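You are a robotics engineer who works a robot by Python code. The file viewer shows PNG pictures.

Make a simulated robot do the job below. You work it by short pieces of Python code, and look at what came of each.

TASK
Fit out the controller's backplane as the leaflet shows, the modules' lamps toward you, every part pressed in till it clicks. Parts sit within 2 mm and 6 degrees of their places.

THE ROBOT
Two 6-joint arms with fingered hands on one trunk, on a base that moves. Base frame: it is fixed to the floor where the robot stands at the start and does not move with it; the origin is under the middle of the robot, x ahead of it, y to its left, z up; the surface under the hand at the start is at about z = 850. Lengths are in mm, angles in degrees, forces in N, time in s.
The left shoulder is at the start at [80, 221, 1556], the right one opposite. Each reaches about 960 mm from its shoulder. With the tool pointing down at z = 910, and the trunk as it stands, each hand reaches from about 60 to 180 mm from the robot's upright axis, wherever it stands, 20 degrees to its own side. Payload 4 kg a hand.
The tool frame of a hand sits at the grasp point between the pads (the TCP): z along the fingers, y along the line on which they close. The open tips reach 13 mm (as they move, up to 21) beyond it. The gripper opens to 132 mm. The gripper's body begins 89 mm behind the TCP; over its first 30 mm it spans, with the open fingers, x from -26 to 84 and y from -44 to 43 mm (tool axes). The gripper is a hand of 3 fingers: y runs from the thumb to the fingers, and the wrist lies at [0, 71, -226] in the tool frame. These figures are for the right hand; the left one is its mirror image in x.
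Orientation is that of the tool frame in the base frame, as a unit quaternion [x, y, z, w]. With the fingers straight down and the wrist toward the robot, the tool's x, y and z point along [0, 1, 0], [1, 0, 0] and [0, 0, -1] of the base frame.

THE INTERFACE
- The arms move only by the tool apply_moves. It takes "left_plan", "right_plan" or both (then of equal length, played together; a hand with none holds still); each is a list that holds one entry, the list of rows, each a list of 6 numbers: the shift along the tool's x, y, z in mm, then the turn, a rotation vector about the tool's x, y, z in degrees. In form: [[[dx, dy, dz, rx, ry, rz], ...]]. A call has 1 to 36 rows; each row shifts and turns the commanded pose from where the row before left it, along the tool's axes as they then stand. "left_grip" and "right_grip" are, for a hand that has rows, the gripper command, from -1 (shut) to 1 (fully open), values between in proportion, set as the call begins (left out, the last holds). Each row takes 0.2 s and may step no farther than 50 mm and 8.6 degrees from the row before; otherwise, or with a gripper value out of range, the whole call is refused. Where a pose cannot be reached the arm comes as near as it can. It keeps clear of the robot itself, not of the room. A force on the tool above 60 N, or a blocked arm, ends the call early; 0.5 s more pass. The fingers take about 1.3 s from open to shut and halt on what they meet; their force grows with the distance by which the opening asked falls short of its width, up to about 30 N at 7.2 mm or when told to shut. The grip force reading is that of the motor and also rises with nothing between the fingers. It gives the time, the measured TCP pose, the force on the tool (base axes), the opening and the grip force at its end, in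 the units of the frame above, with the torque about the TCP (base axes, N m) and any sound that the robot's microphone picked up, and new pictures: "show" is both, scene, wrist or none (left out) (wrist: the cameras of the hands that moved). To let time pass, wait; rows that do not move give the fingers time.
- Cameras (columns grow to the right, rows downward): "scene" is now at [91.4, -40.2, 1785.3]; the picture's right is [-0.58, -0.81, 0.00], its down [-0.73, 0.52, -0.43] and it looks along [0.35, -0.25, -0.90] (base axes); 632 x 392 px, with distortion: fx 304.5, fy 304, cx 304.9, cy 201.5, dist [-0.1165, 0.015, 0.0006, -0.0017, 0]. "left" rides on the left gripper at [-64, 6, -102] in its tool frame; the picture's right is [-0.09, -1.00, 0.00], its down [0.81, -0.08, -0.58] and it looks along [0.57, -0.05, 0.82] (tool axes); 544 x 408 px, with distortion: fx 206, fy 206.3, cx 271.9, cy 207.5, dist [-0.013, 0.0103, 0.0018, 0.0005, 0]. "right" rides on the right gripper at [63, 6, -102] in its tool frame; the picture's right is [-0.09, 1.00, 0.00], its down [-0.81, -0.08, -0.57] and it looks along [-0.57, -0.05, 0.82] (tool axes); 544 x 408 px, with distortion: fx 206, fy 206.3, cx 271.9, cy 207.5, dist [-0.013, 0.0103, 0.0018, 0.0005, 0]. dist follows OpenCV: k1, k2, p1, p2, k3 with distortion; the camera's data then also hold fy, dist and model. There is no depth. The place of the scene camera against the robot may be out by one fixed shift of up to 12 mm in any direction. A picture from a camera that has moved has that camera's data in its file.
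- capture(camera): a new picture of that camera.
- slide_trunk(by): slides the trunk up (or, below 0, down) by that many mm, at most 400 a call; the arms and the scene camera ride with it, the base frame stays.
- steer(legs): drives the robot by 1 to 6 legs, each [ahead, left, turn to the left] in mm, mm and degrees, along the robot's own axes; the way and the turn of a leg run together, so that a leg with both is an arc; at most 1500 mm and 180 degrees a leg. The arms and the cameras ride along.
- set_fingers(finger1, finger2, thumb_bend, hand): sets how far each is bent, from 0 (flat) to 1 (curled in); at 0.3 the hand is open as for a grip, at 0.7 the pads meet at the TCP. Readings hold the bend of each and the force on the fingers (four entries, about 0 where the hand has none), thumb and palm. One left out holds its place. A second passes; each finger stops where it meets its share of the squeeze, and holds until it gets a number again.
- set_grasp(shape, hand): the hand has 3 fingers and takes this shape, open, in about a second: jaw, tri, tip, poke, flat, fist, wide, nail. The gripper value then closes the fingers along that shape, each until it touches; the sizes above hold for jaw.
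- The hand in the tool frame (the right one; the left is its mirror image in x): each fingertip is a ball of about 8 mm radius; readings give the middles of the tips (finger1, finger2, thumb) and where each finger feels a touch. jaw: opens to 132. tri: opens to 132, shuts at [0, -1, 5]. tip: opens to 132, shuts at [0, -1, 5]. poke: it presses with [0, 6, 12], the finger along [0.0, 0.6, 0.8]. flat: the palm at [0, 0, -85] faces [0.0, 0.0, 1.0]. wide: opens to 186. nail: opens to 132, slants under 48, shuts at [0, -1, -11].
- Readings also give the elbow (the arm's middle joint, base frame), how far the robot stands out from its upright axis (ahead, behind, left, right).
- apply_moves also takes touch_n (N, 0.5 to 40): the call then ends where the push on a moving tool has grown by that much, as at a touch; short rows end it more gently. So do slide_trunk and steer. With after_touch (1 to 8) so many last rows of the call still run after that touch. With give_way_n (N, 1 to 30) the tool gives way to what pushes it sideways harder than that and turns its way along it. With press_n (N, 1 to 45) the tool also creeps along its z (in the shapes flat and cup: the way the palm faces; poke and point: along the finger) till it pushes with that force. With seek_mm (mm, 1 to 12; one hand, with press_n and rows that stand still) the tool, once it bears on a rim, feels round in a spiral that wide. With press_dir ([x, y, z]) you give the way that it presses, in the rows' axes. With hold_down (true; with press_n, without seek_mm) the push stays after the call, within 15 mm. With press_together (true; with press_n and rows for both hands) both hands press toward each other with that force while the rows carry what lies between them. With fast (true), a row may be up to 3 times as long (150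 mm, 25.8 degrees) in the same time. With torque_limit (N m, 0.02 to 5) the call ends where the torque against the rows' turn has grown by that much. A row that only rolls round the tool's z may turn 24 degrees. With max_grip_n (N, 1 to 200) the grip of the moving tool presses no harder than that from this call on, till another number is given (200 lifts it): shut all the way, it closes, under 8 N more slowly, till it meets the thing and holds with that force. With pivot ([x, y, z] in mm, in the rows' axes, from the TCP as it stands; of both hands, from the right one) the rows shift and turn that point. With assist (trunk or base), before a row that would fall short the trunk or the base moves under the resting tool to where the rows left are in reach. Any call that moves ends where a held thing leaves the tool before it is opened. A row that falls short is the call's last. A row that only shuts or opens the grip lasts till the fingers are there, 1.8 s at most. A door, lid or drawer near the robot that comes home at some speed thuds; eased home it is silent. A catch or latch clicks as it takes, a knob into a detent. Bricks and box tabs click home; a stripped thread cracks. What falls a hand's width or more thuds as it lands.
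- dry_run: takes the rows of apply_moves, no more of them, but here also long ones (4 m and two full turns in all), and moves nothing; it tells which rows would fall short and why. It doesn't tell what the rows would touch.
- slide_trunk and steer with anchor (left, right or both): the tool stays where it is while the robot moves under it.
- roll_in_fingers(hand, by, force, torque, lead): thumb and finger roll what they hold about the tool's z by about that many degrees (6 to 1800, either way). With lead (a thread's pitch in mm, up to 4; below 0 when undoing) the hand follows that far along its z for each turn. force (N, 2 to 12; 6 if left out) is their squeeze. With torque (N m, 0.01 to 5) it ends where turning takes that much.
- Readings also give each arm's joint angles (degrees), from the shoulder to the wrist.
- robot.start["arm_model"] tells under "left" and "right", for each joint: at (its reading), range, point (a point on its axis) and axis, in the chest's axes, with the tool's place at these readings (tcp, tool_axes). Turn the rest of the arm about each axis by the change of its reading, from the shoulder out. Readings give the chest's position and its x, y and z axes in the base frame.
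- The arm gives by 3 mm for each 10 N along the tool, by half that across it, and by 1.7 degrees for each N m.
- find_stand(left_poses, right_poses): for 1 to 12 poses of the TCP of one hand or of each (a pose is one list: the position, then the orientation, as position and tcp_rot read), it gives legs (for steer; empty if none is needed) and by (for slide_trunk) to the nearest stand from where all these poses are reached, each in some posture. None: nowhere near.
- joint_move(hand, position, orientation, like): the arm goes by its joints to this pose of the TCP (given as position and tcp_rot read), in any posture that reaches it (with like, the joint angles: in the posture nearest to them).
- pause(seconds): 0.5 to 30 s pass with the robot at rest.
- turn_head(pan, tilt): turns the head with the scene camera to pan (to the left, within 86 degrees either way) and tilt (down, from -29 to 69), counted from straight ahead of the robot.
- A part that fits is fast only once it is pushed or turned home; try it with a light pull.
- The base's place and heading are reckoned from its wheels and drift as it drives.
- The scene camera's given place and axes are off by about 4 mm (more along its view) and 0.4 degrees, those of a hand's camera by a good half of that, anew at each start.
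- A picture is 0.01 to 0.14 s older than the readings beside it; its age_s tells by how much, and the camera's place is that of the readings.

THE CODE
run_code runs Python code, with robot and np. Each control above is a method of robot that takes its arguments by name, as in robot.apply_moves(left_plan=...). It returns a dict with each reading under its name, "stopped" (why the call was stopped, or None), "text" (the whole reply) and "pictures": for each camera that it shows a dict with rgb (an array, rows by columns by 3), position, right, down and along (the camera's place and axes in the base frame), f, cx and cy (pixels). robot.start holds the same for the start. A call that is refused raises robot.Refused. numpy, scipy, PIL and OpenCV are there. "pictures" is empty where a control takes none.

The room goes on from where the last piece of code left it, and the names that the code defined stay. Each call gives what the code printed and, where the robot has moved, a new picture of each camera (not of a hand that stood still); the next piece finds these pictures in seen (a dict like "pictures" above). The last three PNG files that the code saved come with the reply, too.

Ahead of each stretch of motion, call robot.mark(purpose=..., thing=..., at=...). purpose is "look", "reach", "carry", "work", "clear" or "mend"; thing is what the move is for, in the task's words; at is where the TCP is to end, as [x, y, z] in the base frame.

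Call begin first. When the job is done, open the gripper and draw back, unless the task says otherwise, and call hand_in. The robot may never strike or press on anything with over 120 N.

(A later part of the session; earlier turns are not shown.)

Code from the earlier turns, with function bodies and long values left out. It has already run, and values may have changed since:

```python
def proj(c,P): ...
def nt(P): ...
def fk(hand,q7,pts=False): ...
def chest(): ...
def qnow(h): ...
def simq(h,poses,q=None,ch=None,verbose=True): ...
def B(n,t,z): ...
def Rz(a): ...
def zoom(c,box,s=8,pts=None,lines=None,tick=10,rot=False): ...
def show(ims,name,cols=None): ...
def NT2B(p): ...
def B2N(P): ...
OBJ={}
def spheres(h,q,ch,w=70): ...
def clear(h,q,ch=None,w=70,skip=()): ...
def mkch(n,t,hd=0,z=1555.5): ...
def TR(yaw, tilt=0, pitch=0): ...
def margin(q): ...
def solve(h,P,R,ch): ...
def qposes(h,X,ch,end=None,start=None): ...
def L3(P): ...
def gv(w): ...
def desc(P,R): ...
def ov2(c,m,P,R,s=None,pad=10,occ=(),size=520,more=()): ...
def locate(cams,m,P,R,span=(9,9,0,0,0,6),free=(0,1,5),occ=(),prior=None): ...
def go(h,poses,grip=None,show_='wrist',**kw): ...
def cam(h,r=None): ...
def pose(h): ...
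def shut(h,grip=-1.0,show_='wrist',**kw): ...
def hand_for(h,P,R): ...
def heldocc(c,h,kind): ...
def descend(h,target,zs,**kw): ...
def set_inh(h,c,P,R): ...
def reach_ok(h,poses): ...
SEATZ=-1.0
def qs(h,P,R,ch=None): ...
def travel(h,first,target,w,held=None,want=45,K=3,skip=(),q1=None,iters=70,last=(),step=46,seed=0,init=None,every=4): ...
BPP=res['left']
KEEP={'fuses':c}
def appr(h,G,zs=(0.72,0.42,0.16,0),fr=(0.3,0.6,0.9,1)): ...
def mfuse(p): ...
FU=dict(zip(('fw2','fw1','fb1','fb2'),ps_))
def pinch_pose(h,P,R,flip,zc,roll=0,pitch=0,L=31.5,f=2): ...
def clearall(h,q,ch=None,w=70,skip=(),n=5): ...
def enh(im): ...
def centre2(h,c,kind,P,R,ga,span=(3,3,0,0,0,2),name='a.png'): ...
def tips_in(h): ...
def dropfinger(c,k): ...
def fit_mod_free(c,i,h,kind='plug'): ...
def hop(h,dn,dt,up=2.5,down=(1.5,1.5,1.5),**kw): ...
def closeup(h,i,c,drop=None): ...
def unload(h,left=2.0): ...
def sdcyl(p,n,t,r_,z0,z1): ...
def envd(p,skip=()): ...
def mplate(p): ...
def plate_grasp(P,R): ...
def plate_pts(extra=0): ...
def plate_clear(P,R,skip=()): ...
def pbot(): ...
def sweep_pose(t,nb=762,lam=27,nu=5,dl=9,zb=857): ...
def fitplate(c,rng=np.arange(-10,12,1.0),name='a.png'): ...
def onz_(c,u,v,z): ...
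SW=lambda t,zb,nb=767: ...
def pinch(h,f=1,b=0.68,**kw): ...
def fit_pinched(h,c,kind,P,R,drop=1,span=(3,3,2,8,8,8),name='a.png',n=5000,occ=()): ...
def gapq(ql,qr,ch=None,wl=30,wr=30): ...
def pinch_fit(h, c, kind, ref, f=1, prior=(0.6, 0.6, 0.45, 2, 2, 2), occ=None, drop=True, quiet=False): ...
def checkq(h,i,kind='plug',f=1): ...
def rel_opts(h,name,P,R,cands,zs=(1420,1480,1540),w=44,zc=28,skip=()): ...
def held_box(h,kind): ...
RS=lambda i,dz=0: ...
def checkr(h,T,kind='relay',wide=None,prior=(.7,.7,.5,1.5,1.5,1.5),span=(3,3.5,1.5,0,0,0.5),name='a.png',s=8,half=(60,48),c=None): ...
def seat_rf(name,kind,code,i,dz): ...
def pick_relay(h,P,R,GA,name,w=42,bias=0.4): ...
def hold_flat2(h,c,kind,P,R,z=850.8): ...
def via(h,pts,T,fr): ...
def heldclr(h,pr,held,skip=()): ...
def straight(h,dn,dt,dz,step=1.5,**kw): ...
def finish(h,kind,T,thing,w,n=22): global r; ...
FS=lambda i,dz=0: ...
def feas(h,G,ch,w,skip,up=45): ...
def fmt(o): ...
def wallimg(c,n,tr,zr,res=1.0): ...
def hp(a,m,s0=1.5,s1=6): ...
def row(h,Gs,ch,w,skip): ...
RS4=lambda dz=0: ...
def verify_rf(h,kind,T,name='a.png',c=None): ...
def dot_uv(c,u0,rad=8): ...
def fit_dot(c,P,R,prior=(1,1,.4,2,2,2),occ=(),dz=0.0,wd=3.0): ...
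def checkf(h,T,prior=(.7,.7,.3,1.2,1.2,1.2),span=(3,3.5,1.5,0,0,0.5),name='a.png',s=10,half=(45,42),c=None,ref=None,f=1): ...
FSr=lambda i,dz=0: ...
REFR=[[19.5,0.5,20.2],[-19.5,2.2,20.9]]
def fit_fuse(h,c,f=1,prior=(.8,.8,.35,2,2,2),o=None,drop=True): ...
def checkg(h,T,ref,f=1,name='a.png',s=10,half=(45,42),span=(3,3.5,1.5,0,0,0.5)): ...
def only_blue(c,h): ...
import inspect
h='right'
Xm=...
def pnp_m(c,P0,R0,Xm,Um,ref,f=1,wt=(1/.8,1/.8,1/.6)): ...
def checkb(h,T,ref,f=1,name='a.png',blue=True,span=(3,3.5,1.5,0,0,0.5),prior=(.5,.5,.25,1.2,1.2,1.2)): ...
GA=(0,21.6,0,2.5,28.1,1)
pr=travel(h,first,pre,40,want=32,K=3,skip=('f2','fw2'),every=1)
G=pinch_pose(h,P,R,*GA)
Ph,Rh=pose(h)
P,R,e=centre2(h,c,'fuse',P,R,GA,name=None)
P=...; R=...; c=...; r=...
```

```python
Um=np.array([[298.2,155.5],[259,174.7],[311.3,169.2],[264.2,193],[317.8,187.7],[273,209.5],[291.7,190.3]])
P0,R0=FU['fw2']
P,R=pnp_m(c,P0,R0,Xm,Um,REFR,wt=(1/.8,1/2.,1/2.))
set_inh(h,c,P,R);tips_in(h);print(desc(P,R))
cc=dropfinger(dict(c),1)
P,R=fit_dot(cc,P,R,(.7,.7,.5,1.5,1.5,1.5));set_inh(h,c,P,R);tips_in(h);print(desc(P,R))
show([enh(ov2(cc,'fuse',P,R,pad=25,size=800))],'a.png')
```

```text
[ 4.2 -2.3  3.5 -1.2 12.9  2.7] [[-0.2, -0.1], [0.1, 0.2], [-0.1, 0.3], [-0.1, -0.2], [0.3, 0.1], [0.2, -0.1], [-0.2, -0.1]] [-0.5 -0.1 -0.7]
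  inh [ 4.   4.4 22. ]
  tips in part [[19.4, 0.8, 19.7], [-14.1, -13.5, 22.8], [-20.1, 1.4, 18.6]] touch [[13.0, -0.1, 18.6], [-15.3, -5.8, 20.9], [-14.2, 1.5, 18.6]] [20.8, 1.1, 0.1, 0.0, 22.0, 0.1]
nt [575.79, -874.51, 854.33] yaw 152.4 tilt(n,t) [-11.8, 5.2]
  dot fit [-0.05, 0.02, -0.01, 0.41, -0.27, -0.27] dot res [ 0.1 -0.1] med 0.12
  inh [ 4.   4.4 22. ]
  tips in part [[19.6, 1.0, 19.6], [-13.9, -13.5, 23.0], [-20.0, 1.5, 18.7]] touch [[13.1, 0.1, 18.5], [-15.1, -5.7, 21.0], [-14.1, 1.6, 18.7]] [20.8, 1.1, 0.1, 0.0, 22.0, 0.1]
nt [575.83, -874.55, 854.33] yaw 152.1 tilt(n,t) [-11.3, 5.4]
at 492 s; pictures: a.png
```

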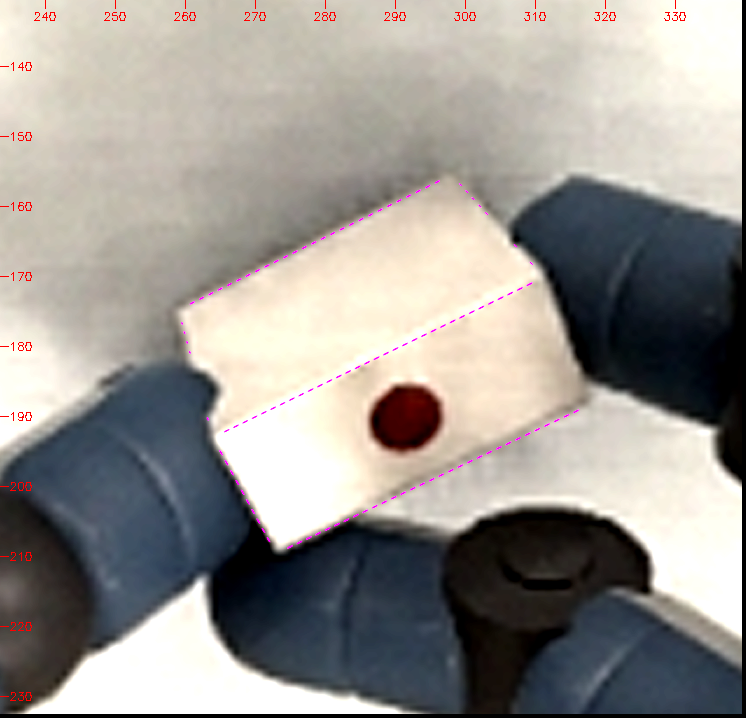

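```python
REFR=[[19.6,1.0,19.6],[-20.0,1.5,19.5]]
del OBJ['fw2']
H=pinch_pose(h,*FSr(1,48),0,21.8,0,-2,28.1,1);H=(H[0],Rz(2.5)@H[1]);print(nt(H[0]),[(np.round(q),margin(q)) for q in qs(h,*H)])
Ph,Rh=pose(h)
hb=held_box(h,'fuse');hb[:,3]+=3
first=[(Ph+[0,0,10],Rh),(Ph+NT2B(np.array([-4,1,32.])),Rh)]
pr=travel(h,first,H,20,held=hb,want=28,K=3,every=1,last=());heldclr(h,pr,hb)
S=(H[0]-[0,0,50],H[1])
print(reach_ok(h,pr+[(H[0]-[0,0,25],H[1]),S]))
print(clearall(h,qs(h,*S)[0],w=20,n=8))
```

```text
[ 291.6 -650.3  937.5] [(array([ -35.,  -40.,  126.,  -32.,  -63., -122.]), np.float64(13.78316198021146))]
path cost 74 clear [29, 33, 36, 40, 44, 48, 52, 56, 60, 64, 64, 60, 51, 45, 42, 39, 37, 35, 36, 41, 39, 37, 36, 35, 32, 28, 25, 21]
0 [ 566.9 -869.1  911.7] [  16.     2.1   88.9  -24.6  -54.6 -140.7] e0.0 72 finger-table
1 [ 528.7 -852.3  925.6] [  14.2   -5.    98.4  -27.1  -57.1 -138.1] e0.0 85 finger-table
2 [ 490.6 -834.6  938.4] [  10.6  -10.7  105.8  -31.1  -60.9 -137.2] e0.0 82 finger-bpl
3 [ 451.7 -817.1  948.8] [   5.3  -15.6  111.4  -36.   -65.2 -137.6] e0.0 61 finger-pred
4 [ 412.3 -800.1  958.5] [   0.7  -21.6  117.2  -38.7  -67.3 -137.2] e0.0 43 finger-pred
5 [ 374.1 -781.2  969.1] [  -2.7  -29.1  123.8  -38.3  -66.4 -135.1] e0.0 36 finger-pred
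6 [ 340.9 -754.7  979.8] [  -7.   -36.6  129.9  -36.3  -64.2 -131.8] e0.0 42 finger-red
7 [ 319.  -717.9  977.5] [ -15.   -41.   132.   -34.1  -62.7 -127.9] e0.0 40 finger-pred
8 [ 306.  -682.3  959.7] [ -24.7  -41.4  129.8  -32.8  -62.7 -124.7] e0.0 32 finger-green
9 [ 291.6 -650.3  937.5] [ -34.6  -40.4  126.2  -31.9  -63.2 -122. ] e0.0 26 finger-r4
worst (26.0, 'finger-r4', 9) max e 0.0 min margin 8
rows 10
['table 32', 'table 46', 'table 59', 'bpl 60', 'bpl 60', 'red 51', 'red 41', 'red 36', 'green 36', 'f2 25']
True
['finger-bpl -3', 'finger-green 4', 'finger-r4 7', 'finger-blue 9', 'finger-f2 13', 'finger-pgreen 19', 'finger-table 24', 'finger-red 25']
at 492 s; pictures: scene
```

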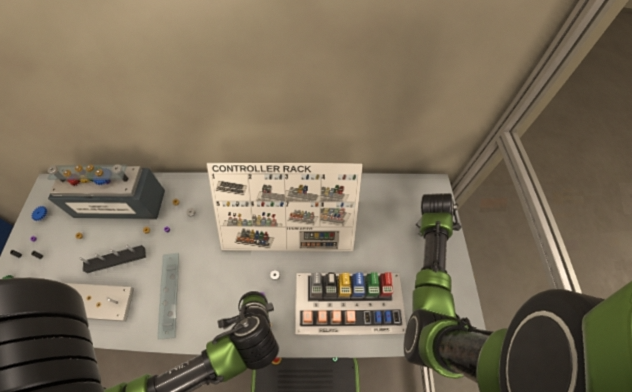

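```python
robot.mark(purpose='carry',thing='white fuse',at=L3(H[0]-[0,0,42]))
r=go(h,pr);c=cam(h,r);print(r[h+'_fingertips'],r[h+'_finger forces'])
u=proj(c,heldocc(c,h,'fuse')[1])[0]
show([zoom(c,(235,135,335,220),10,tick=10)],'a.png')
```

```text
t 494.4 stopped: None
right pos [  33.9 -710.7  938.5] F [ 0.5  0.5 -0.5] w 17.0 gf 16.0 q [ -37.1  -40.9  126.6  -33.4  -64.4 -119.6]
  > right joints allow a turn about the tool's z of: [70.0, -30.0]
  nt [ 289.6 -649.8  938.9] err [-2.   0.5  1.4] rot err [-0.61, -0.13, -0.02]
[[11.8, 21.0, 5.6], [-11.5, 3.8, 0.2], [-0.3, -16.9, 4.1]] [12.8, 0.0, 0.0, 0.0, 12.9, 0.0]
at 494 s; pictures: scene, right, a.png
```

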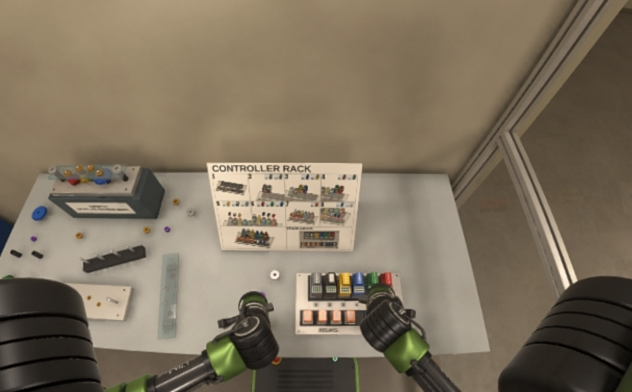

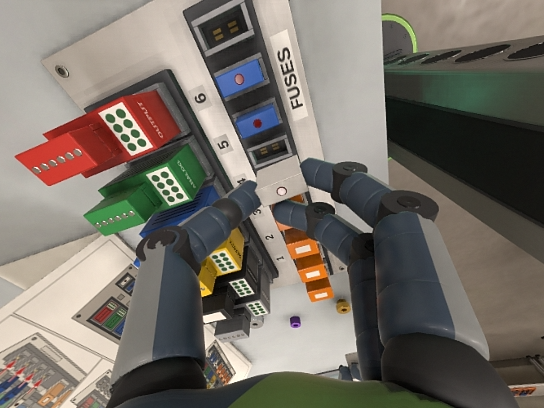

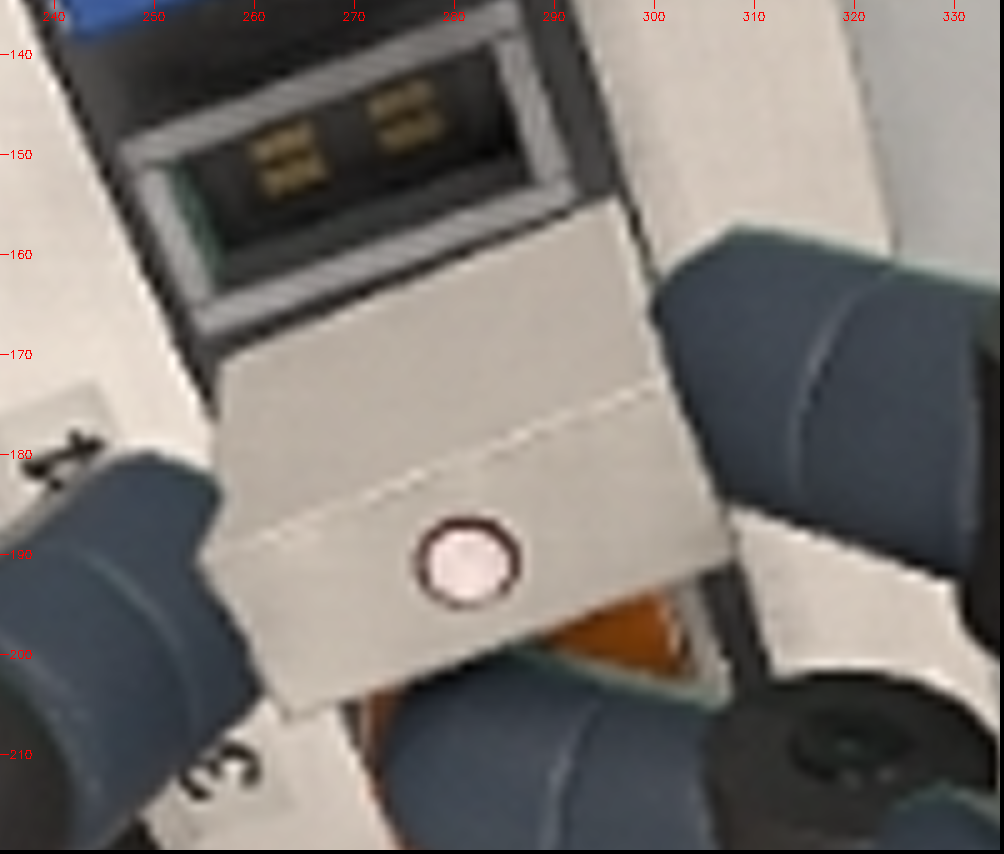

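```python
Um=np.array([[296.2,154.3],[256.7,170.2],[301.2,173.5],[254.6,191],[307.9,190.9],[263.3,206.8],[281.3,190.8]])
P0,R0=heldocc(c,h,'fuse')[1:]
P,R=pnp_m(c,P0,R0,Xm,Um,[[19.6,1.0,19.3],[-20.0,1.5,20.5]],wt=(1/.8,1/1.,1/.6))
set_inh(h,c,P,R);tips_in(h)
c=checkb(h,lambda:FSr(1),REFR,blue=False,span=(5,5,2,0,0,0.8))
```

```text
[-0.6  1.2 -3.4  1.6 -9.8 -0.9] [[-0.1, 0.0], [0.1, -0.1], [0.1, -0.2], [-0.2, 0.1], [0.1, 0.0], [-0.1, 0.0], [-0.1, 0.2]] [-0.4  0.3  0.8]
  inh [ 4.8  2.9 25.2]
  tips in part [[19.4, 1.5, 19.6], [-4.1, -15.3, 25.3], [-20.4, 1.7, 21.1]] touch [[14.8, 1.3, 20.0], None, [-13.8, 1.8, 21.2]] [12.8, 0.0, 0.0, 0.0, 12.9, 0.0]
fit d [-0.15, -0.0, -0.26, 0.01, 0.35, 0.01] sd [0.06, 0.04, 0.09, 0.03, 0.08, 0.02] n 2763 med|res| 0.18
  bp nt [377.68, -610.8, 851.05] yaw -0.2 tilt(n,t) [0.4, -0.0]
fit d [0.02, -0.14, 0.0, -0.42, 0.42, 0.07] sd [0.24, 0.19, 0.24, 0.56, 0.67, 0.77] n 92 med|res| 0.09
  inh [ 4.6  2.9 25.2]
  tips in part [[19.2, 1.5, 19.8], [-4.4, -15.3, 25.2], [-20.6, 1.7, 20.9]] touch [[14.6, 1.3, 20.1], None, [-14.0, 1.8, 21.1]] [12.8, 0.0, 0.0, 0.0, 12.9, 0.0]
  part - seat: d [6.11, -1.56, 48.12] rot [1.35, -1.01, 3.37]
at 494 s; pictures: a.png
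```

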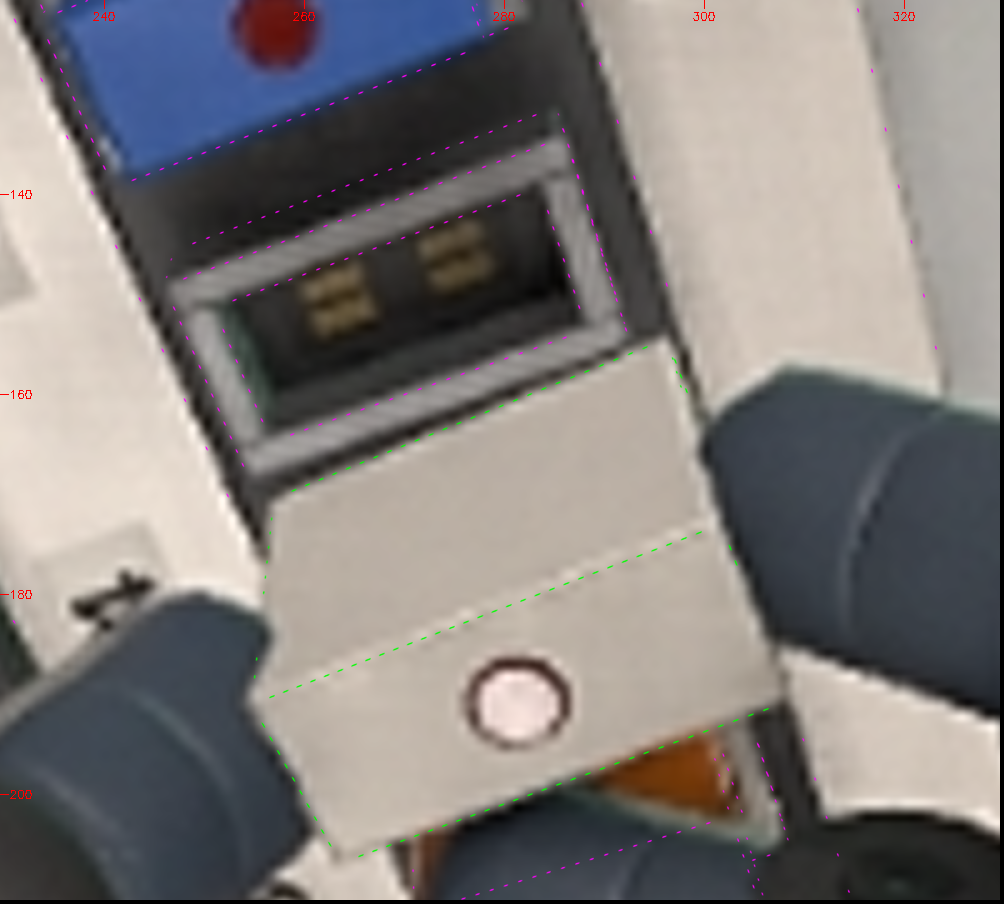

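```python
REFR=[[19.3,1.5,19.7],[-20.5,1.7,21.0]]
T=FSr(1);ps=[hand_for(h,T[0]+T[1]@[0,0,z],T[1]) for z in (36,25,17,13.5,13)]
print(reach_ok(h,ps+[hand_for(h,T[0]-[0,0,2],T[1])]))
r=descend(h,FSr(1),[36,25,17,13.5,13])
c=checkb(h,lambda:FSr(1),REFR,blue=False,prior=(.4,.4,.2,1,1,1))
```

```text
True
t 496.4 stopped: None
right pos [  38.7 -715.8  900.8] F [-0.2 -0.4  0.3] w 17.0 gf 17.6 q [ -33.9  -39.3  119.5  -34.8  -58.7 -115.1]
  > right joints allow a turn about the tool's z of: [80.0, -20.0]
  nt [ 295.8 -652.4  901.7] err [ 0.6 -0.1 -2.2] rot err [0.24, 0.18, 0.04]
fit d [-0.23, 0.06, -0.3, 0.14, 0.47, 0.0] sd [0.06, 0.03, 0.08, 0.03, 0.07, 0.02] n 2820 med|res| 0.18
  bp nt [377.46, -610.73, 851.44] yaw -0.2 tilt(n,t) [0.5, -0.1]
fit d [0.04, -0.01, 0.03, -0.41, 0.18, -0.04] sd [0.25, 0.3, 0.19, 0.64, 0.68, 0.75] n 69 med|res| 0.25
  inh [ 4.6  3.  25.2]
  tips in part [[19.1, 1.4, 19.8], [-4.5, -15.5, 25.0], [-19.9, 1.4, 20.8]] touch [[14.5, 1.5, 19.1], None, [-14.5, 2.1, 20.9]] [14.6, 0.0, 0.0, 0.1, 14.6, 0.0]
  part - seat: d [-0.72, 0.09, 10.37] rot [-0.52, 0.11, 0.06]
at 496 s; pictures: scene, right, a.png
```

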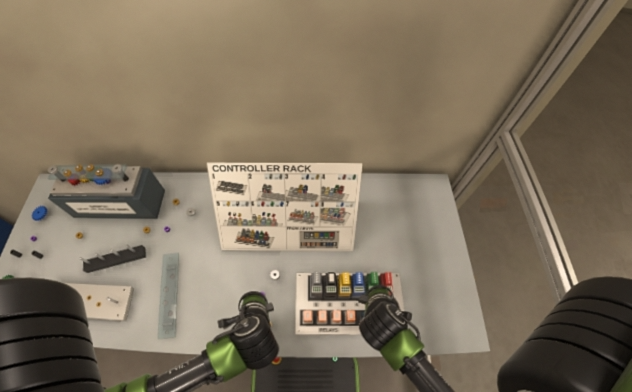

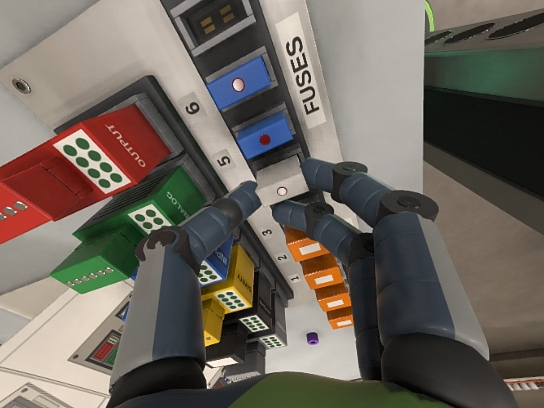

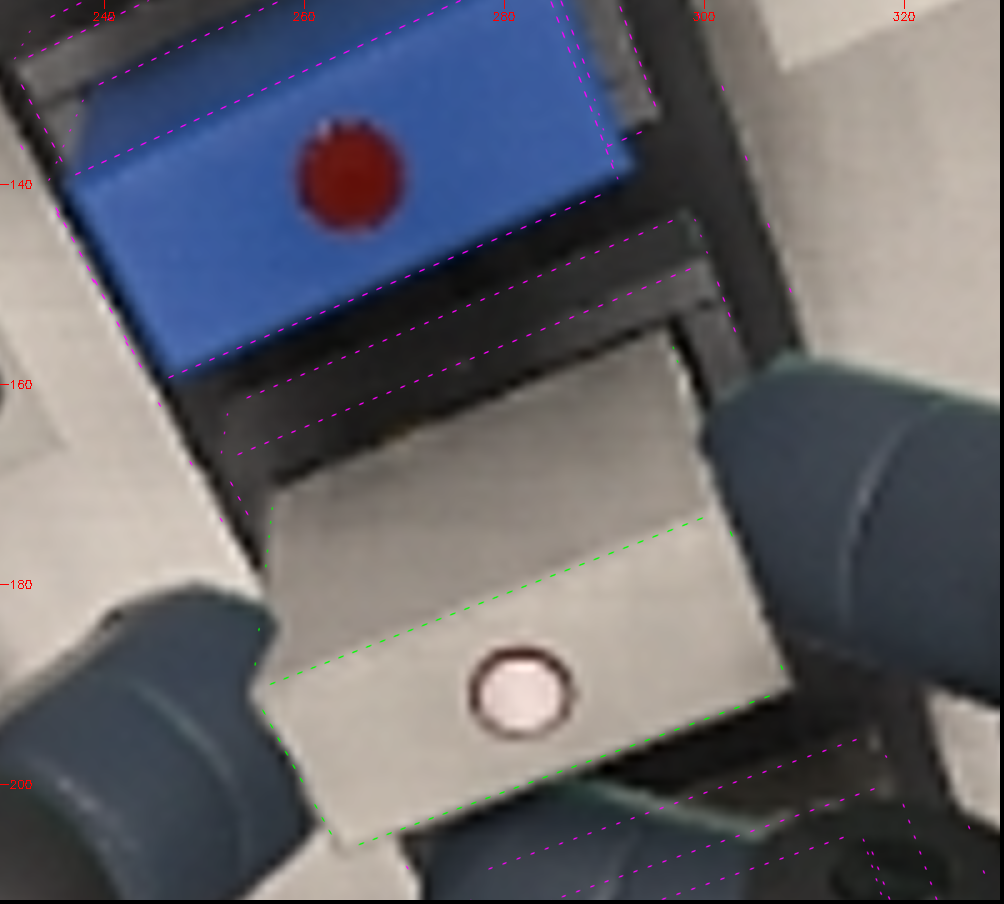

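```python
Ph,Rh=pose(h);d=NT2B(np.array([-0.7,0.05,0.]))
ps=[(Ph+d*0.8+[0,0,0.3],Rh),(Ph+d+[0,0,0.1],Rh)]+[(Ph+d-[0,0,z],Rh) for z in (1.2,2.6,4.0,5.6)]
r=go(h,ps,touch_n=5);print('  F nt',B2N(np.array(r[h+'_force'])),r[h+'_wrist_torque'],r[h+'_fingertips'],r[h+'_finger forces'])
c=checkb(h,lambda:FSr(1),REFR,blue=False,prior=(.4,.4,.2,1,1,1))
```

```text
t 498.0 stopped: None
right pos [  37.5 -713.   896.3] F [ 0.2 -0.4  1.5] w 17.0 gf 17.5 q [ -34.5  -39.1  118.7  -35.2  -58.6 -114.1]
  > right joints allow a turn about the tool's z of: [80.0, -20.0]
  nt [ 294.4 -651.1  897. ] err [-0.7  1.2  0.9] rot err [-0.05, -0.05, 0.04]
  F nt [ 0.3 -0.3  1.5] [0.03, 0.03, 0.03] [[11.8, 21.0, 5.6], [-11.5, 3.8, 0.2], [-0.2, -16.1, 4.2]] [14.6, 0.1, 0.0, 0.0, 14.8, 0.1]
fit d [-0.19, 0.06, -0.29, 0.12, 0.42, 0.0] sd [0.06, 0.03, 0.08, 0.03, 0.07, 0.02] n 2818 med|res| 0.18
  bp nt [376.53, -610.57, 850.54] yaw -0.3 tilt(n,t) [0.4, -0.1]
fit d [-0.02, -0.11, 0.06, -0.13, 0.1, 0.05] sd [0.29, 0.31, 0.19, 0.64, 0.67, 0.72] n 68 med|res| 0.23
  inh [ 4.5  3.  25.1]
  tips in part [[19.1, 1.4, 19.8], [-4.5, -15.4, 24.9], [-19.9, 1.4, 20.7]] touch [[14.6, 0.9, 19.4], None, [-14.6, 1.5, 21.1]] [14.6, 0.1, 0.0, 0.0, 14.8, 0.1]
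  part - seat: d [-0.31, -1.05, 6.69] rot [-0.63, 0.22, 0.17]
at 498 s; pictures: scene, right, a.png
```

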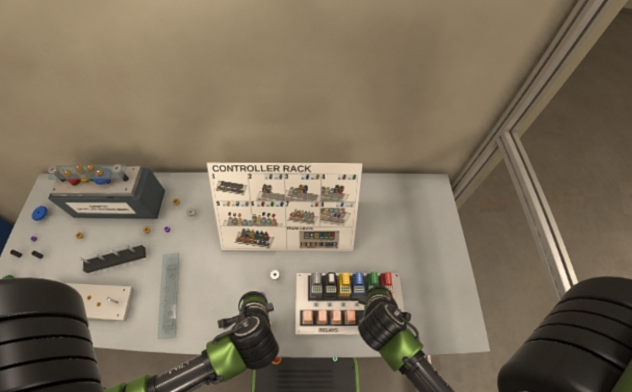

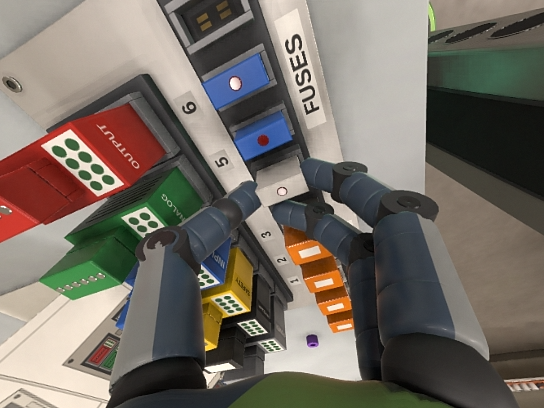

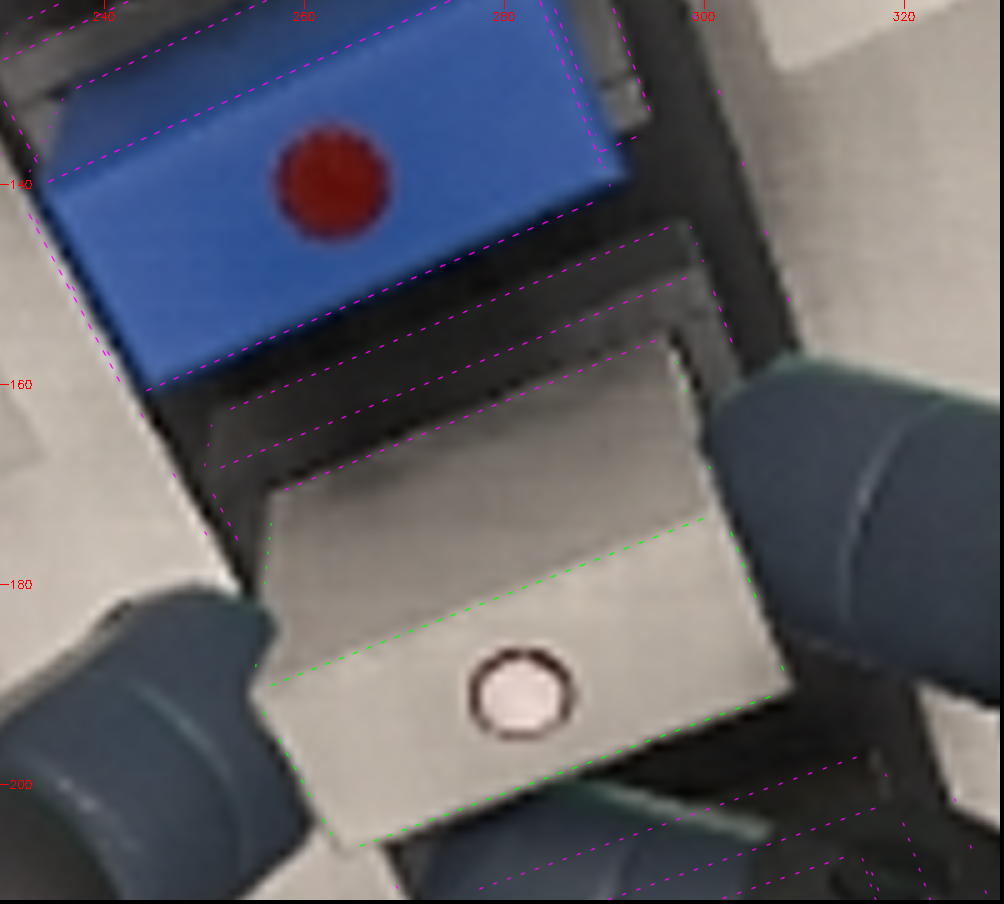

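```python
ok=finish(h,'fuse',lambda:FSr(1),'white fuse',35,n=20)
```

```text
t 500.1 stopped: None
right pos [  39.6 -715.2  887.7] F [ 0.  -3.4 17.6] w 18.7 gf 25.2 q [ -34.3  -38.3  116.8  -35.4  -57.7 -113.8]
  > right joints allow a turn about the tool's z of: [90.0, -20.0]
  > heard: snap
  moved [ 2.3 -0.8 -9.5] T [0.05, 0.32, 0.07] [('left_mean force', [0.21, -0.07, 0.04]), ('right_mean force', [-0.83, -1.28, 11.59])]
True [30.2, 0.0, 0.0, 0.0, 18.8, 0.0] [[12.0, 21.9, 3.9], [-11.8, 2.9, 0.4], [0.4, -15.6, 3.6]]
t 501.0 stopped: None
right pos [  38.8 -715.   889.3] F [ 2.2 -1.6  1.6] w 18.4 gf 24.9 q [ -33.7  -38.8  117.2  -35.2  -56.8 -114.1]
  > right joints allow a turn about the tool's z of: [90.0, -20.0]
  nt [ 295.9 -652.1  889.3] err [-1.1  0.5 -5.3] rot err [0.47, -0.24, 0.12]
  F nt [ 2.6 -0.7  1.6]
t 502.8 stopped: None
right pos [  37.4 -714.7  889.1] F [-0.2  0.4 -0.4] w 34.6 gf 0.0 q [ -33.9  -38.9  117.2  -35.4  -56.8 -113.7]
  > right joints allow a turn about the tool's z of: [90.0, -20.0]
  tips [[11.9, 26.8, 6.3], [-12.1, 23.9, 4.4], [0.2, -26.9, 4.2]] ff [0.0, 0.1, 0.1, 0.1, 0.0, 0.1] T [0.01, -0.01, 0.01] nt [ 294.4 -652.2  888.9]
fit d [-0.22, 0.08, -0.16, 0.12, 0.43, 0.0] sd [0.05, 0.03, 0.07, 0.03, 0.06, 0.02] n 3218 med|res| 0.17
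  bp nt [376.29, -611.04, 851.1] yaw -0.3 tilt(n,t) [0.4, -0.1]
fit d [0.18, -0.06, 0.98, 0.08, 0.48, 0.38] sd [0.23, 0.28, 0.59, 0.53, 0.52, 0.55] n 84 med|res| 0.22
  against seat [ 0.2 -0.1  1. ] [0.1 0.5 0.4]
at 503 s; pictures: scene, right, a.png
```

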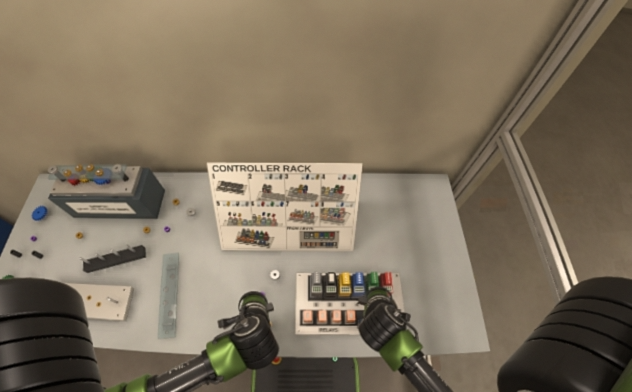

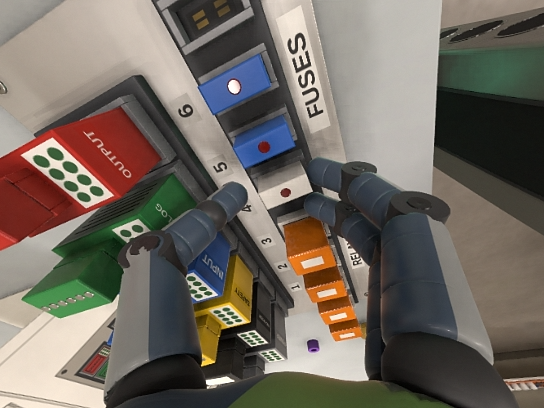

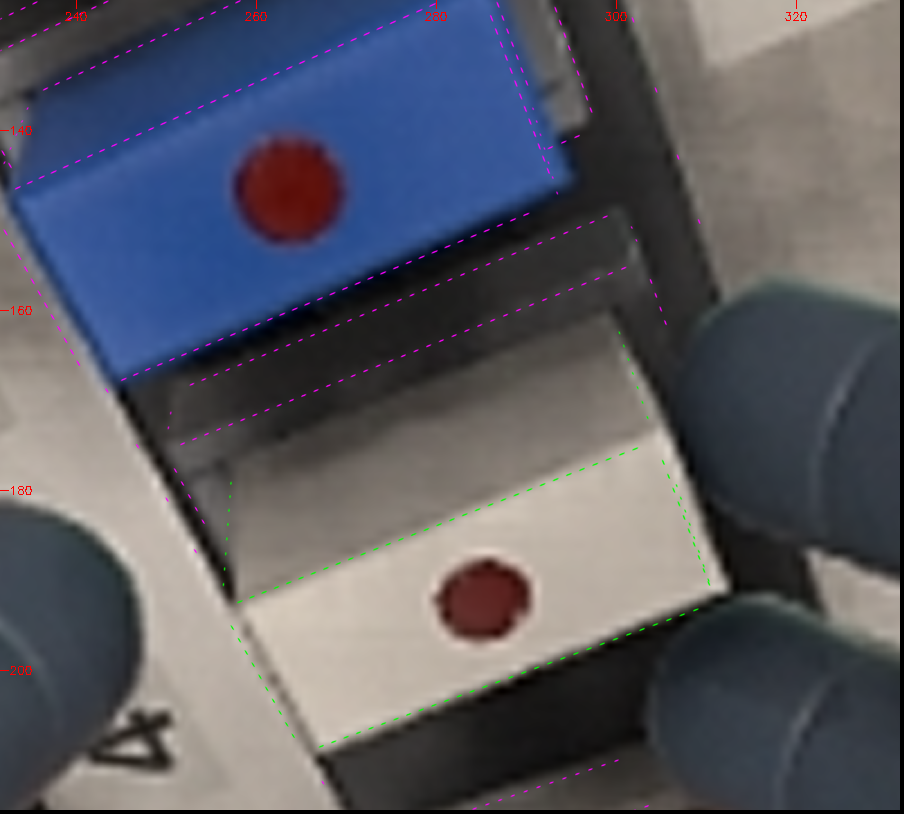

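```python
seat_rf('f1','fuse','f',1,SEATZ+1.0);KEEP['aud9']=(cam(h,r),BPP,None)
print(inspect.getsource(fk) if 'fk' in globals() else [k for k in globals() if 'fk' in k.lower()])
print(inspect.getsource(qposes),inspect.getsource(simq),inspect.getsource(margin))
HL=hand_for('left',*FSr(4,46));SL=hand_for('left',*FSr(4,0))
print(nt(HL[0]),qs('left',*HL),qs('left',*SL),qnow('left'),qnow('right'))
```

```text
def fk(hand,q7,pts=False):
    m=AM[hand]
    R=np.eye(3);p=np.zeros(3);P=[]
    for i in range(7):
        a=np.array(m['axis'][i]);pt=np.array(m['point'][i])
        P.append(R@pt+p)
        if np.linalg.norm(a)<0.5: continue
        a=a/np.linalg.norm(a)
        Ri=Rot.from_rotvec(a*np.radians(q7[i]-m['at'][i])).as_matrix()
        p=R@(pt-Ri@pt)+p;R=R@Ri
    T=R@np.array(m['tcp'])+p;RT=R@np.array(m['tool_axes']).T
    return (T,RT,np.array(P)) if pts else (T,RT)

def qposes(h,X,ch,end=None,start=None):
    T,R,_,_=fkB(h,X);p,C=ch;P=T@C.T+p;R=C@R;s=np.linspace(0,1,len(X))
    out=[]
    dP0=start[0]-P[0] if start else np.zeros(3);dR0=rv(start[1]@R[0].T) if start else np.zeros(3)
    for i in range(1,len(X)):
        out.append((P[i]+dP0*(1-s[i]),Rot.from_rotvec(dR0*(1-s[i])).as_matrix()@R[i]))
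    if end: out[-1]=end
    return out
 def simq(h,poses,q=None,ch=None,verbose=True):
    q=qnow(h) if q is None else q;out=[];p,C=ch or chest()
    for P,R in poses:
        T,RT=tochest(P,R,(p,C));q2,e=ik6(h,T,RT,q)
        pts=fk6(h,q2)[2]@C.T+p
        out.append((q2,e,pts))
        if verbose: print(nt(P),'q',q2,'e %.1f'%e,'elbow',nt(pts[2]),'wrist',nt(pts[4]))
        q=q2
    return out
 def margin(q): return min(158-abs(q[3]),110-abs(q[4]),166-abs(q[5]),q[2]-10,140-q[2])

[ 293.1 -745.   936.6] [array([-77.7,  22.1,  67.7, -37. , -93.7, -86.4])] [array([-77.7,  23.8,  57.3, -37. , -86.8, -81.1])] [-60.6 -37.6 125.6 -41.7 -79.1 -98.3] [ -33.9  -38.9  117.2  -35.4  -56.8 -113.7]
at 503 s; pictures: none, as the robot has not moved
```

```python
ql=qs('left',*SL)[0];qlh=qs('left',*HL)[0]
Ph,Rh=pose('right');print(np.degrees(np.arctan2(*(B2N(Rh[:,1])[[1,0]]))))
res=[]
for n in (150,220,300,380,460):
  for t in (-880,-920,-950):
    for z in (1000,1060):
      for yaw in (60,90,115,140,163):
        Pp=B(n,t,z);Rp=TR(yaw)
        for q in qs('right',Pp,Rp):
            if margin(q)<12: continue
            g=min(gapq(ql,q,wr=60)[0],gapq(qlh,q,wr=60)[0]);cl=clear('right',q,chest(),60,())
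            res.append((g,n,t,z,yaw,np.round(q).tolist(),round(cl[0]),cl[1],round(np.abs(q-qnow('right')).sum())))
res=[x for x in res if x[0]>25 and x[6]>45]
for x in sorted(res,key=lambda x:x[-1])[:25]: print(x)
```

```text
162.0619934017661
at 503 s; pictures: none, as the robot has not moved
```

```python
res=[]
for n in (60,130,200,280,380,480,560):
  for t in (-860,-900,-940):
    for z in (980,1060,1150):
      for yaw in (0,35,60,90,115,140,163):
        Pp=B(n,t,z);Rp=TR(yaw)
        for q in qs('right',Pp,Rp):
            if margin(q)<8: continue
            g=min(gapq(ql,q,wr=60),gapq(qlh,q,wr=60),key=lambda a:a[0]);cl=clear('right',q,chest(),60,())
            res.append((g[0],g[1],g[2],n,t,z,yaw,np.round(q).tolist(),round(cl[0]),cl[1],round(np.abs(q-qnow('right')).sum())))
print(len(res))
for x in sorted(res,key=lambda x:-x[0])[:25]: print(x)
print(gapq(ql,qnow('right')))
```

```text
78
(-2, 'fore', 'elbow', 280, -940, 980, 163, [68.0, -23.0, 124.0, 31.0, -76.0, 128.0], 26, 'cam-fence', 452)
(-5, 'wrist', 'fore', 130, -900, 980, 35, [69.0, -33.0, 130.0, -39.0, -86.0, -105.0], 109, 'finger-fence', 163)
(-9, 'fore', 'elbow', 130, -940, 980, 35, [73.0, -27.0, 127.0, -38.0, -86.0, -110.0], 69, 'finger-fence', 164)
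(-9, 'wrist', 'fore', 200, -940, 980, 90, [66.0, -31.0, 129.0, -17.0, -61.0, -153.0], 46, 'finger-fence', 181)
(-9, 'wrist', 'fore', 280, -940, 980, 140, [63.0, -25.0, 126.0, 16.0, -63.0, 155.0], 42, 'cam-fence', 445)
(-11, 'wrist', 'fore', 280, -900, 980, 163, [64.0, -29.0, 127.0, 30.0, -72.0, 130.0], 66, 'cam-fence', 442)
(-17, 'wrist', 'fore', 200, -940, 980, 60, [58.0, -27.0, 126.0, -35.0, -80.0, -118.0], 53, 'finger-fence', 141)
(-17, 'wrist', 'fore', 280, -860, 980, 163, [58.0, -35.0, 131.0, 27.0, -66.0, 135.0], 106, 'cam-fence', 430)
(-18, 'wrist', 'fore', 200, -940, 980, 35, [56.0, -22.0, 123.0, -41.0, -98.0, -98.0], 69, 'finger-fence', 175)
(-19, 'wrist', 'wrist', 200, -900, 980, 90, [60.0, -37.0, 132.0, -22.0, -60.0, -145.0], 86, 'finger-fence', 158)
(-22, 'fore', 'fore', 380, -940, 1060, 163, [49.0, -11.0, 128.0, 20.0, -83.0, 151.0], 26, 'cam-fence', 468)
(-24, 'fore', 'elbow', 130, -940, 980, 60, [77.0, -31.0, 129.0, -28.0, -68.0, -134.0], 53, 'finger-fence', 170)
(-24, 'fore', 'fore', 380, -900, 1060, 115, [31.0, -15.0, 132.0, -21.0, -82.0, -150.0], 91, 'finger-fence', 179)
(-25, 'wrist', 'fore', 200, -900, 980, 60, [51.0, -32.0, 130.0, -37.0, -82.0, -111.0], 93, 'finger-fence', 134)
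(-28, 'wrist', 'fore', 280, -940, 980, 90, [47.0, -24.0, 124.0, -27.0, -71.0, -135.0], 46, 'finger-fence', 148)
(-30, 'wrist', 'fore', 200, -900, 980, 35, [50.0, -27.0, 127.0, -41.0, -100.0, -92.0], 109, 'finger-fence', 175)
(-33, 'fore', 'fore', 380, -940, 1060, 115, [38.0, -12.0, 129.0, -17.0, -81.0, -156.0], 51, 'finger-fence', 195)
(-35, 'fore', 'fore', 380, -860, 1060, 90, [19.0, -14.0, 131.0, -38.0, -99.0, -121.0], 126, 'finger-fence', 144)
(-36, 'wrist', 'fore', 380, -900, 980, 163, [44.0, -19.0, 121.0, 18.0, -66.0, 151.0], 66, 'cam-fence', 430)
(-36, 'wrist', 'fore', 380, -940, 980, 163, [49.0, -14.0, 117.0, 22.0, -69.0, 146.0], 26, 'cam-fence', 437)
(-37, 'fore', 'elbow', 200, -940, 980, 140, [84.0, -29.0, 128.0, 28.0, -70.0, 133.0], 42, 'cam-fence', 462)
(-38, 'fore', 'elbow', 60, -940, 980, 0, [89.0, -22.0, 123.0, -41.0, -99.0, -97.0], 68, 'wrist-fence', 211)
(-38, 'wrist', 'fore', 280, -940, 980, 60, [43.0, -19.0, 121.0, -39.0, -91.0, -108.0], 53, 'finger-fence', 144)
(-41, 'fore', 'elbow', 200, -900, 980, 140, [83.0, -36.0, 131.0, 28.0, -66.0, 132.0], 82, 'cam-fence', 453)
(-42, 'fore', 'fore', 380, -900, 1060, 90, [27.0, -12.0, 129.0, -35.0, -95.0, -127.0], 86, 'finger-fence', 151)
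(-53, 'fore', 'fore', array([ 214., -663., 1148.]), array([ 195., -657., 1128.]))
at 503 s; pictures: none, as the robot has not moved
```

```python
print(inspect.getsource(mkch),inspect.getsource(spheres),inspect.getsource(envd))
S2=hand_for('left',*FS(4,0));print('flip',[(np.round(q),margin(q)) for q in solve('left',*S2,chest())])
```

```text
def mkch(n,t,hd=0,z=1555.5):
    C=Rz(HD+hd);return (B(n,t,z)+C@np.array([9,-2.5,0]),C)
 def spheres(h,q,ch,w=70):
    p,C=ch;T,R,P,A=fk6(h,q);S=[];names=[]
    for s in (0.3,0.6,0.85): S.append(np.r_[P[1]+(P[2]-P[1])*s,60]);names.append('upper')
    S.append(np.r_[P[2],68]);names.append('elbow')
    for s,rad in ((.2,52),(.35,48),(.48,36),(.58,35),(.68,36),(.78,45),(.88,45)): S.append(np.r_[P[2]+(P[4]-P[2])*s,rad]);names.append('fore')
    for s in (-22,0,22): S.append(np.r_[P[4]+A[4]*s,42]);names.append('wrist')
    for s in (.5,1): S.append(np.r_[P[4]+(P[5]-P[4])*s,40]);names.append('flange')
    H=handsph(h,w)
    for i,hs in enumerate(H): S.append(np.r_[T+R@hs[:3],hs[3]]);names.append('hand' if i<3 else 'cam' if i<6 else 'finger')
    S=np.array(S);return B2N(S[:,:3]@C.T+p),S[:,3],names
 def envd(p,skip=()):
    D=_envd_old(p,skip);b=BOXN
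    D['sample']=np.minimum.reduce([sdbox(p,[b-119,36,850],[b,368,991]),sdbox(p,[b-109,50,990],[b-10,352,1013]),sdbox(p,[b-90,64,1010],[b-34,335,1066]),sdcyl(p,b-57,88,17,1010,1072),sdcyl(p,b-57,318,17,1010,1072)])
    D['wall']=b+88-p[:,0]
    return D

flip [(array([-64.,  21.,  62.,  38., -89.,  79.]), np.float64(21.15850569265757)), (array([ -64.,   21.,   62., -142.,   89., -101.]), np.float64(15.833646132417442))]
at 503 s; pictures: none, as the robot has not moved
```

```python
print(chest()[0],nt(chest()[0]),nt(mkch(53,-482.5,-0.2,1538)[0]))
def park_search(ch,qls,ns=(130,200,280,380,480,580),ts=(-860,-900,-940),zs=(960,1030),yaws=(35,60,90,115,140,163),q0=None):
    out=[];q0=qnow('right') if q0 is None else q0
    for n in ns:
      for t in ts:
        for z in zs:
          for yaw in yaws:
            for q in qs('right',B(n,t,z),TR(yaw),ch):
                if margin(q)<8 or abs(q[5]-q0[5])>120: continue
                g=min([gapq(a,q,ch,wr=60) for a in qls],key=lambda a:a[0]);cl=clear('right',q,ch,60,())
                out.append((g[0],g[1],g[2],n,t,z,yaw,np.round(q).tolist(),round(cl[0]),cl[1],round(np.abs(q-q0).sum())))
    return sorted(out,key=lambda x:-x[0])
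for tb in (-482.5,-560,-620):
    ch=mkch(53,tb,-0.2,1538)
    for nm,F in (('FSr',FSr),('FS',FS)):
        a=qs('left',*hand_for('left',*F(4,0)),ch);b=qs('left',*hand_for('left',*F(4,46)),ch)
        if not a or not b: print(tb,nm,'none');continue
        print(tb,nm,np.round(a[0]),clearall('left',a[0],ch,20,n=4))
        for x in park_search(ch,[a[0],b[0]])[:4]: print('    ',x)
```

```text
[-127.7 -467.4 1537.1] [  50.8 -481.9 1537.1] [  62. -485. 1538.]
-482.5 FSr [-79.  23.  59. -37. -88. -80.] ['finger-bpl -0', 'finger-red 4', 'finger-f3 13', 'finger-pred 19']
     (-17, 'wrist', 'fore', 130, -900, 960, 35, [71.0, -35.0, 127.0, -39.0, -81.0, -105.0], 109, 'finger-fence', 157)
     (-17, 'fore', 'fore', 280, -940, 1030, 60, [44.0, -19.0, 129.0, -39.0, -97.0, -114.0], 53, 'finger-fence', 154)
     (-21, 'fore', 'elbow', 130, -940, 960, 35, [75.0, -28.0, 124.0, -38.0, -82.0, -109.0], 69, 'finger-fence', 158)
     (-21, 'wrist', 'fore', 200, -940, 960, 90, [69.0, -32.0, 126.0, -16.0, -57.0, -155.0], 46, 'finger-fence', 178)
-482.5 FS [-65.  19.  64.  38. -89.  80.] ['finger-f3 -9', 'finger-bpl 0', 'finger-red 13', 'finger-f2 16']
     (72, 'flange', 'fore', 200, -940, 960, 35, [58.0, -24.0, 121.0, -40.0, -94.0, -97.0], 69, 'finger-fence', 169)
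     (72, 'flange', 'fore', 200, -940, 960, 60, [60.0, -28.0, 124.0, -35.0, -76.0, -118.0], 53, 'finger-fence', 134)
     (62, 'flange', 'wrist', 200, -900, 960, 90, [63.0, -38.0, 129.0, -21.0, -55.0, -147.0], 86, 'finger-fence', 158)
     (55, 'wrist', 'fore', 200, -900, 960, 35, [52.0, -29.0, 124.0, -40.0, -96.0, -91.0], 109, 'finger-fence', 169)
-560 FSr [-77.   9.  78. -37. -91. -85.] ['finger-bpl -0', 'finger-red 5', 'finger-f3 13', 'finger-pred 19']
     (9, 'wrist', 'fore', 130, -940, 960, 35, [66.0, -40.0, 130.0, -40.0, -82.0, -98.0], 69, 'finger-fence', 159)
     (9, 'wrist', 'fore', 130, -940, 960, 60, [73.0, -45.0, 131.0, -33.0, -60.0, -124.0], 53, 'finger-fence', 144)
     (0, 'wrist', 'fore', 200, -940, 960, 90, [54.0, -44.0, 131.0, -27.0, -56.0, -135.0], 46, 'finger-fence', 136)
     (-1, 'wrist', 'fore', 200, -940, 960, 35, [44.0, -34.0, 127.0, -40.0, -100.0, -84.0], 69, 'finger-fence', 170)
-560 FS [-61.   7.  80.  38. -95.  79.] ['finger-f3 -9', 'finger-bpl 0', 'finger-red 13', 'finger-f2 16']
     (89, 'flange', 'wrist', 130, -900, 960, 35, [56.0, -46.0, 132.0, -40.0, -85.0, -88.0], 109, 'finger-fence', 171)
     (89, 'flange', 'wrist', 200, -940, 960, 90, [54.0, -44.0, 131.0, -27.0, -56.0, -135.0], 46, 'finger-fence', 136)
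     (85, 'elbow', 'elbow', 130, -940, 960, 35, [66.0, -40.0, 130.0, -40.0, -82.0, -98.0], 69, 'finger-fence', 159)
     (82, 'cam', 'wrist', 200, -940, 960, 35, [44.0, -34.0, 127.0, -40.0, -100.0, -84.0], 69, 'finger-fence', 170)
-620 FSr [-75.  -0.  89. -37. -91. -88.] ['finger-bpl -0', 'finger-red 4', 'finger-f3 13', 'finger-pred 19']
     (20, 'wrist', 'fore', 380, -940, 960, 140, [15.0, -29.0, 124.0, -18.0, -59.0, -151.0], 42, 'cam-fence', 123)
     (15, 'wrist', 'fore', 380, -940, 1030, 90, [6.0, -20.0, 130.0, -41.0, -102.0, -108.0], 46, 'finger-fence', 128)
     (12, 'wrist', 'fore', 380, -940, 960, 115, [9.0, -26.0, 122.0, -34.0, -75.0, -121.0], 51, 'finger-fence', 87)
     (10, 'wrist', 'wrist', 200, -940, 960, 60, [20.0, -44.0, 131.0, -39.0, -94.0, -80.0], 53, 'finger-fence', 147)
-620 FS [-56.  -1.  90.  37. -99.  76.] ['finger-f3 -9', 'finger-bpl 0', 'finger-red 13', 'finger-f2 16']
     (81, 'wrist', 'fore', 480, -940, 1030, 140, [10.0, -12.0, 123.0, -19.0, -77.0, -152.0], 42, 'cam-fence', 151)
     (79, 'cam', 'wrist', 200, -940, 960, 60, [20.0, -44.0, 131.0, -39.0, -94.0, -80.0], 53, 'finger-fence', 147)
     (74, 'wrist', 'fore', 480, -940, 960, 140, [10.0, -13.0, 113.0, -21.0, -65.0, -147.0], 42, 'cam-fence', 130)
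     (69, 'wrist', 'wrist', 380, -940, 960, 140, [15.0, -29.0, 124.0, -18.0, -59.0, -151.0], 42, 'cam-fence', 123)
at 503 s; pictures: none, as the robot has not moved
```

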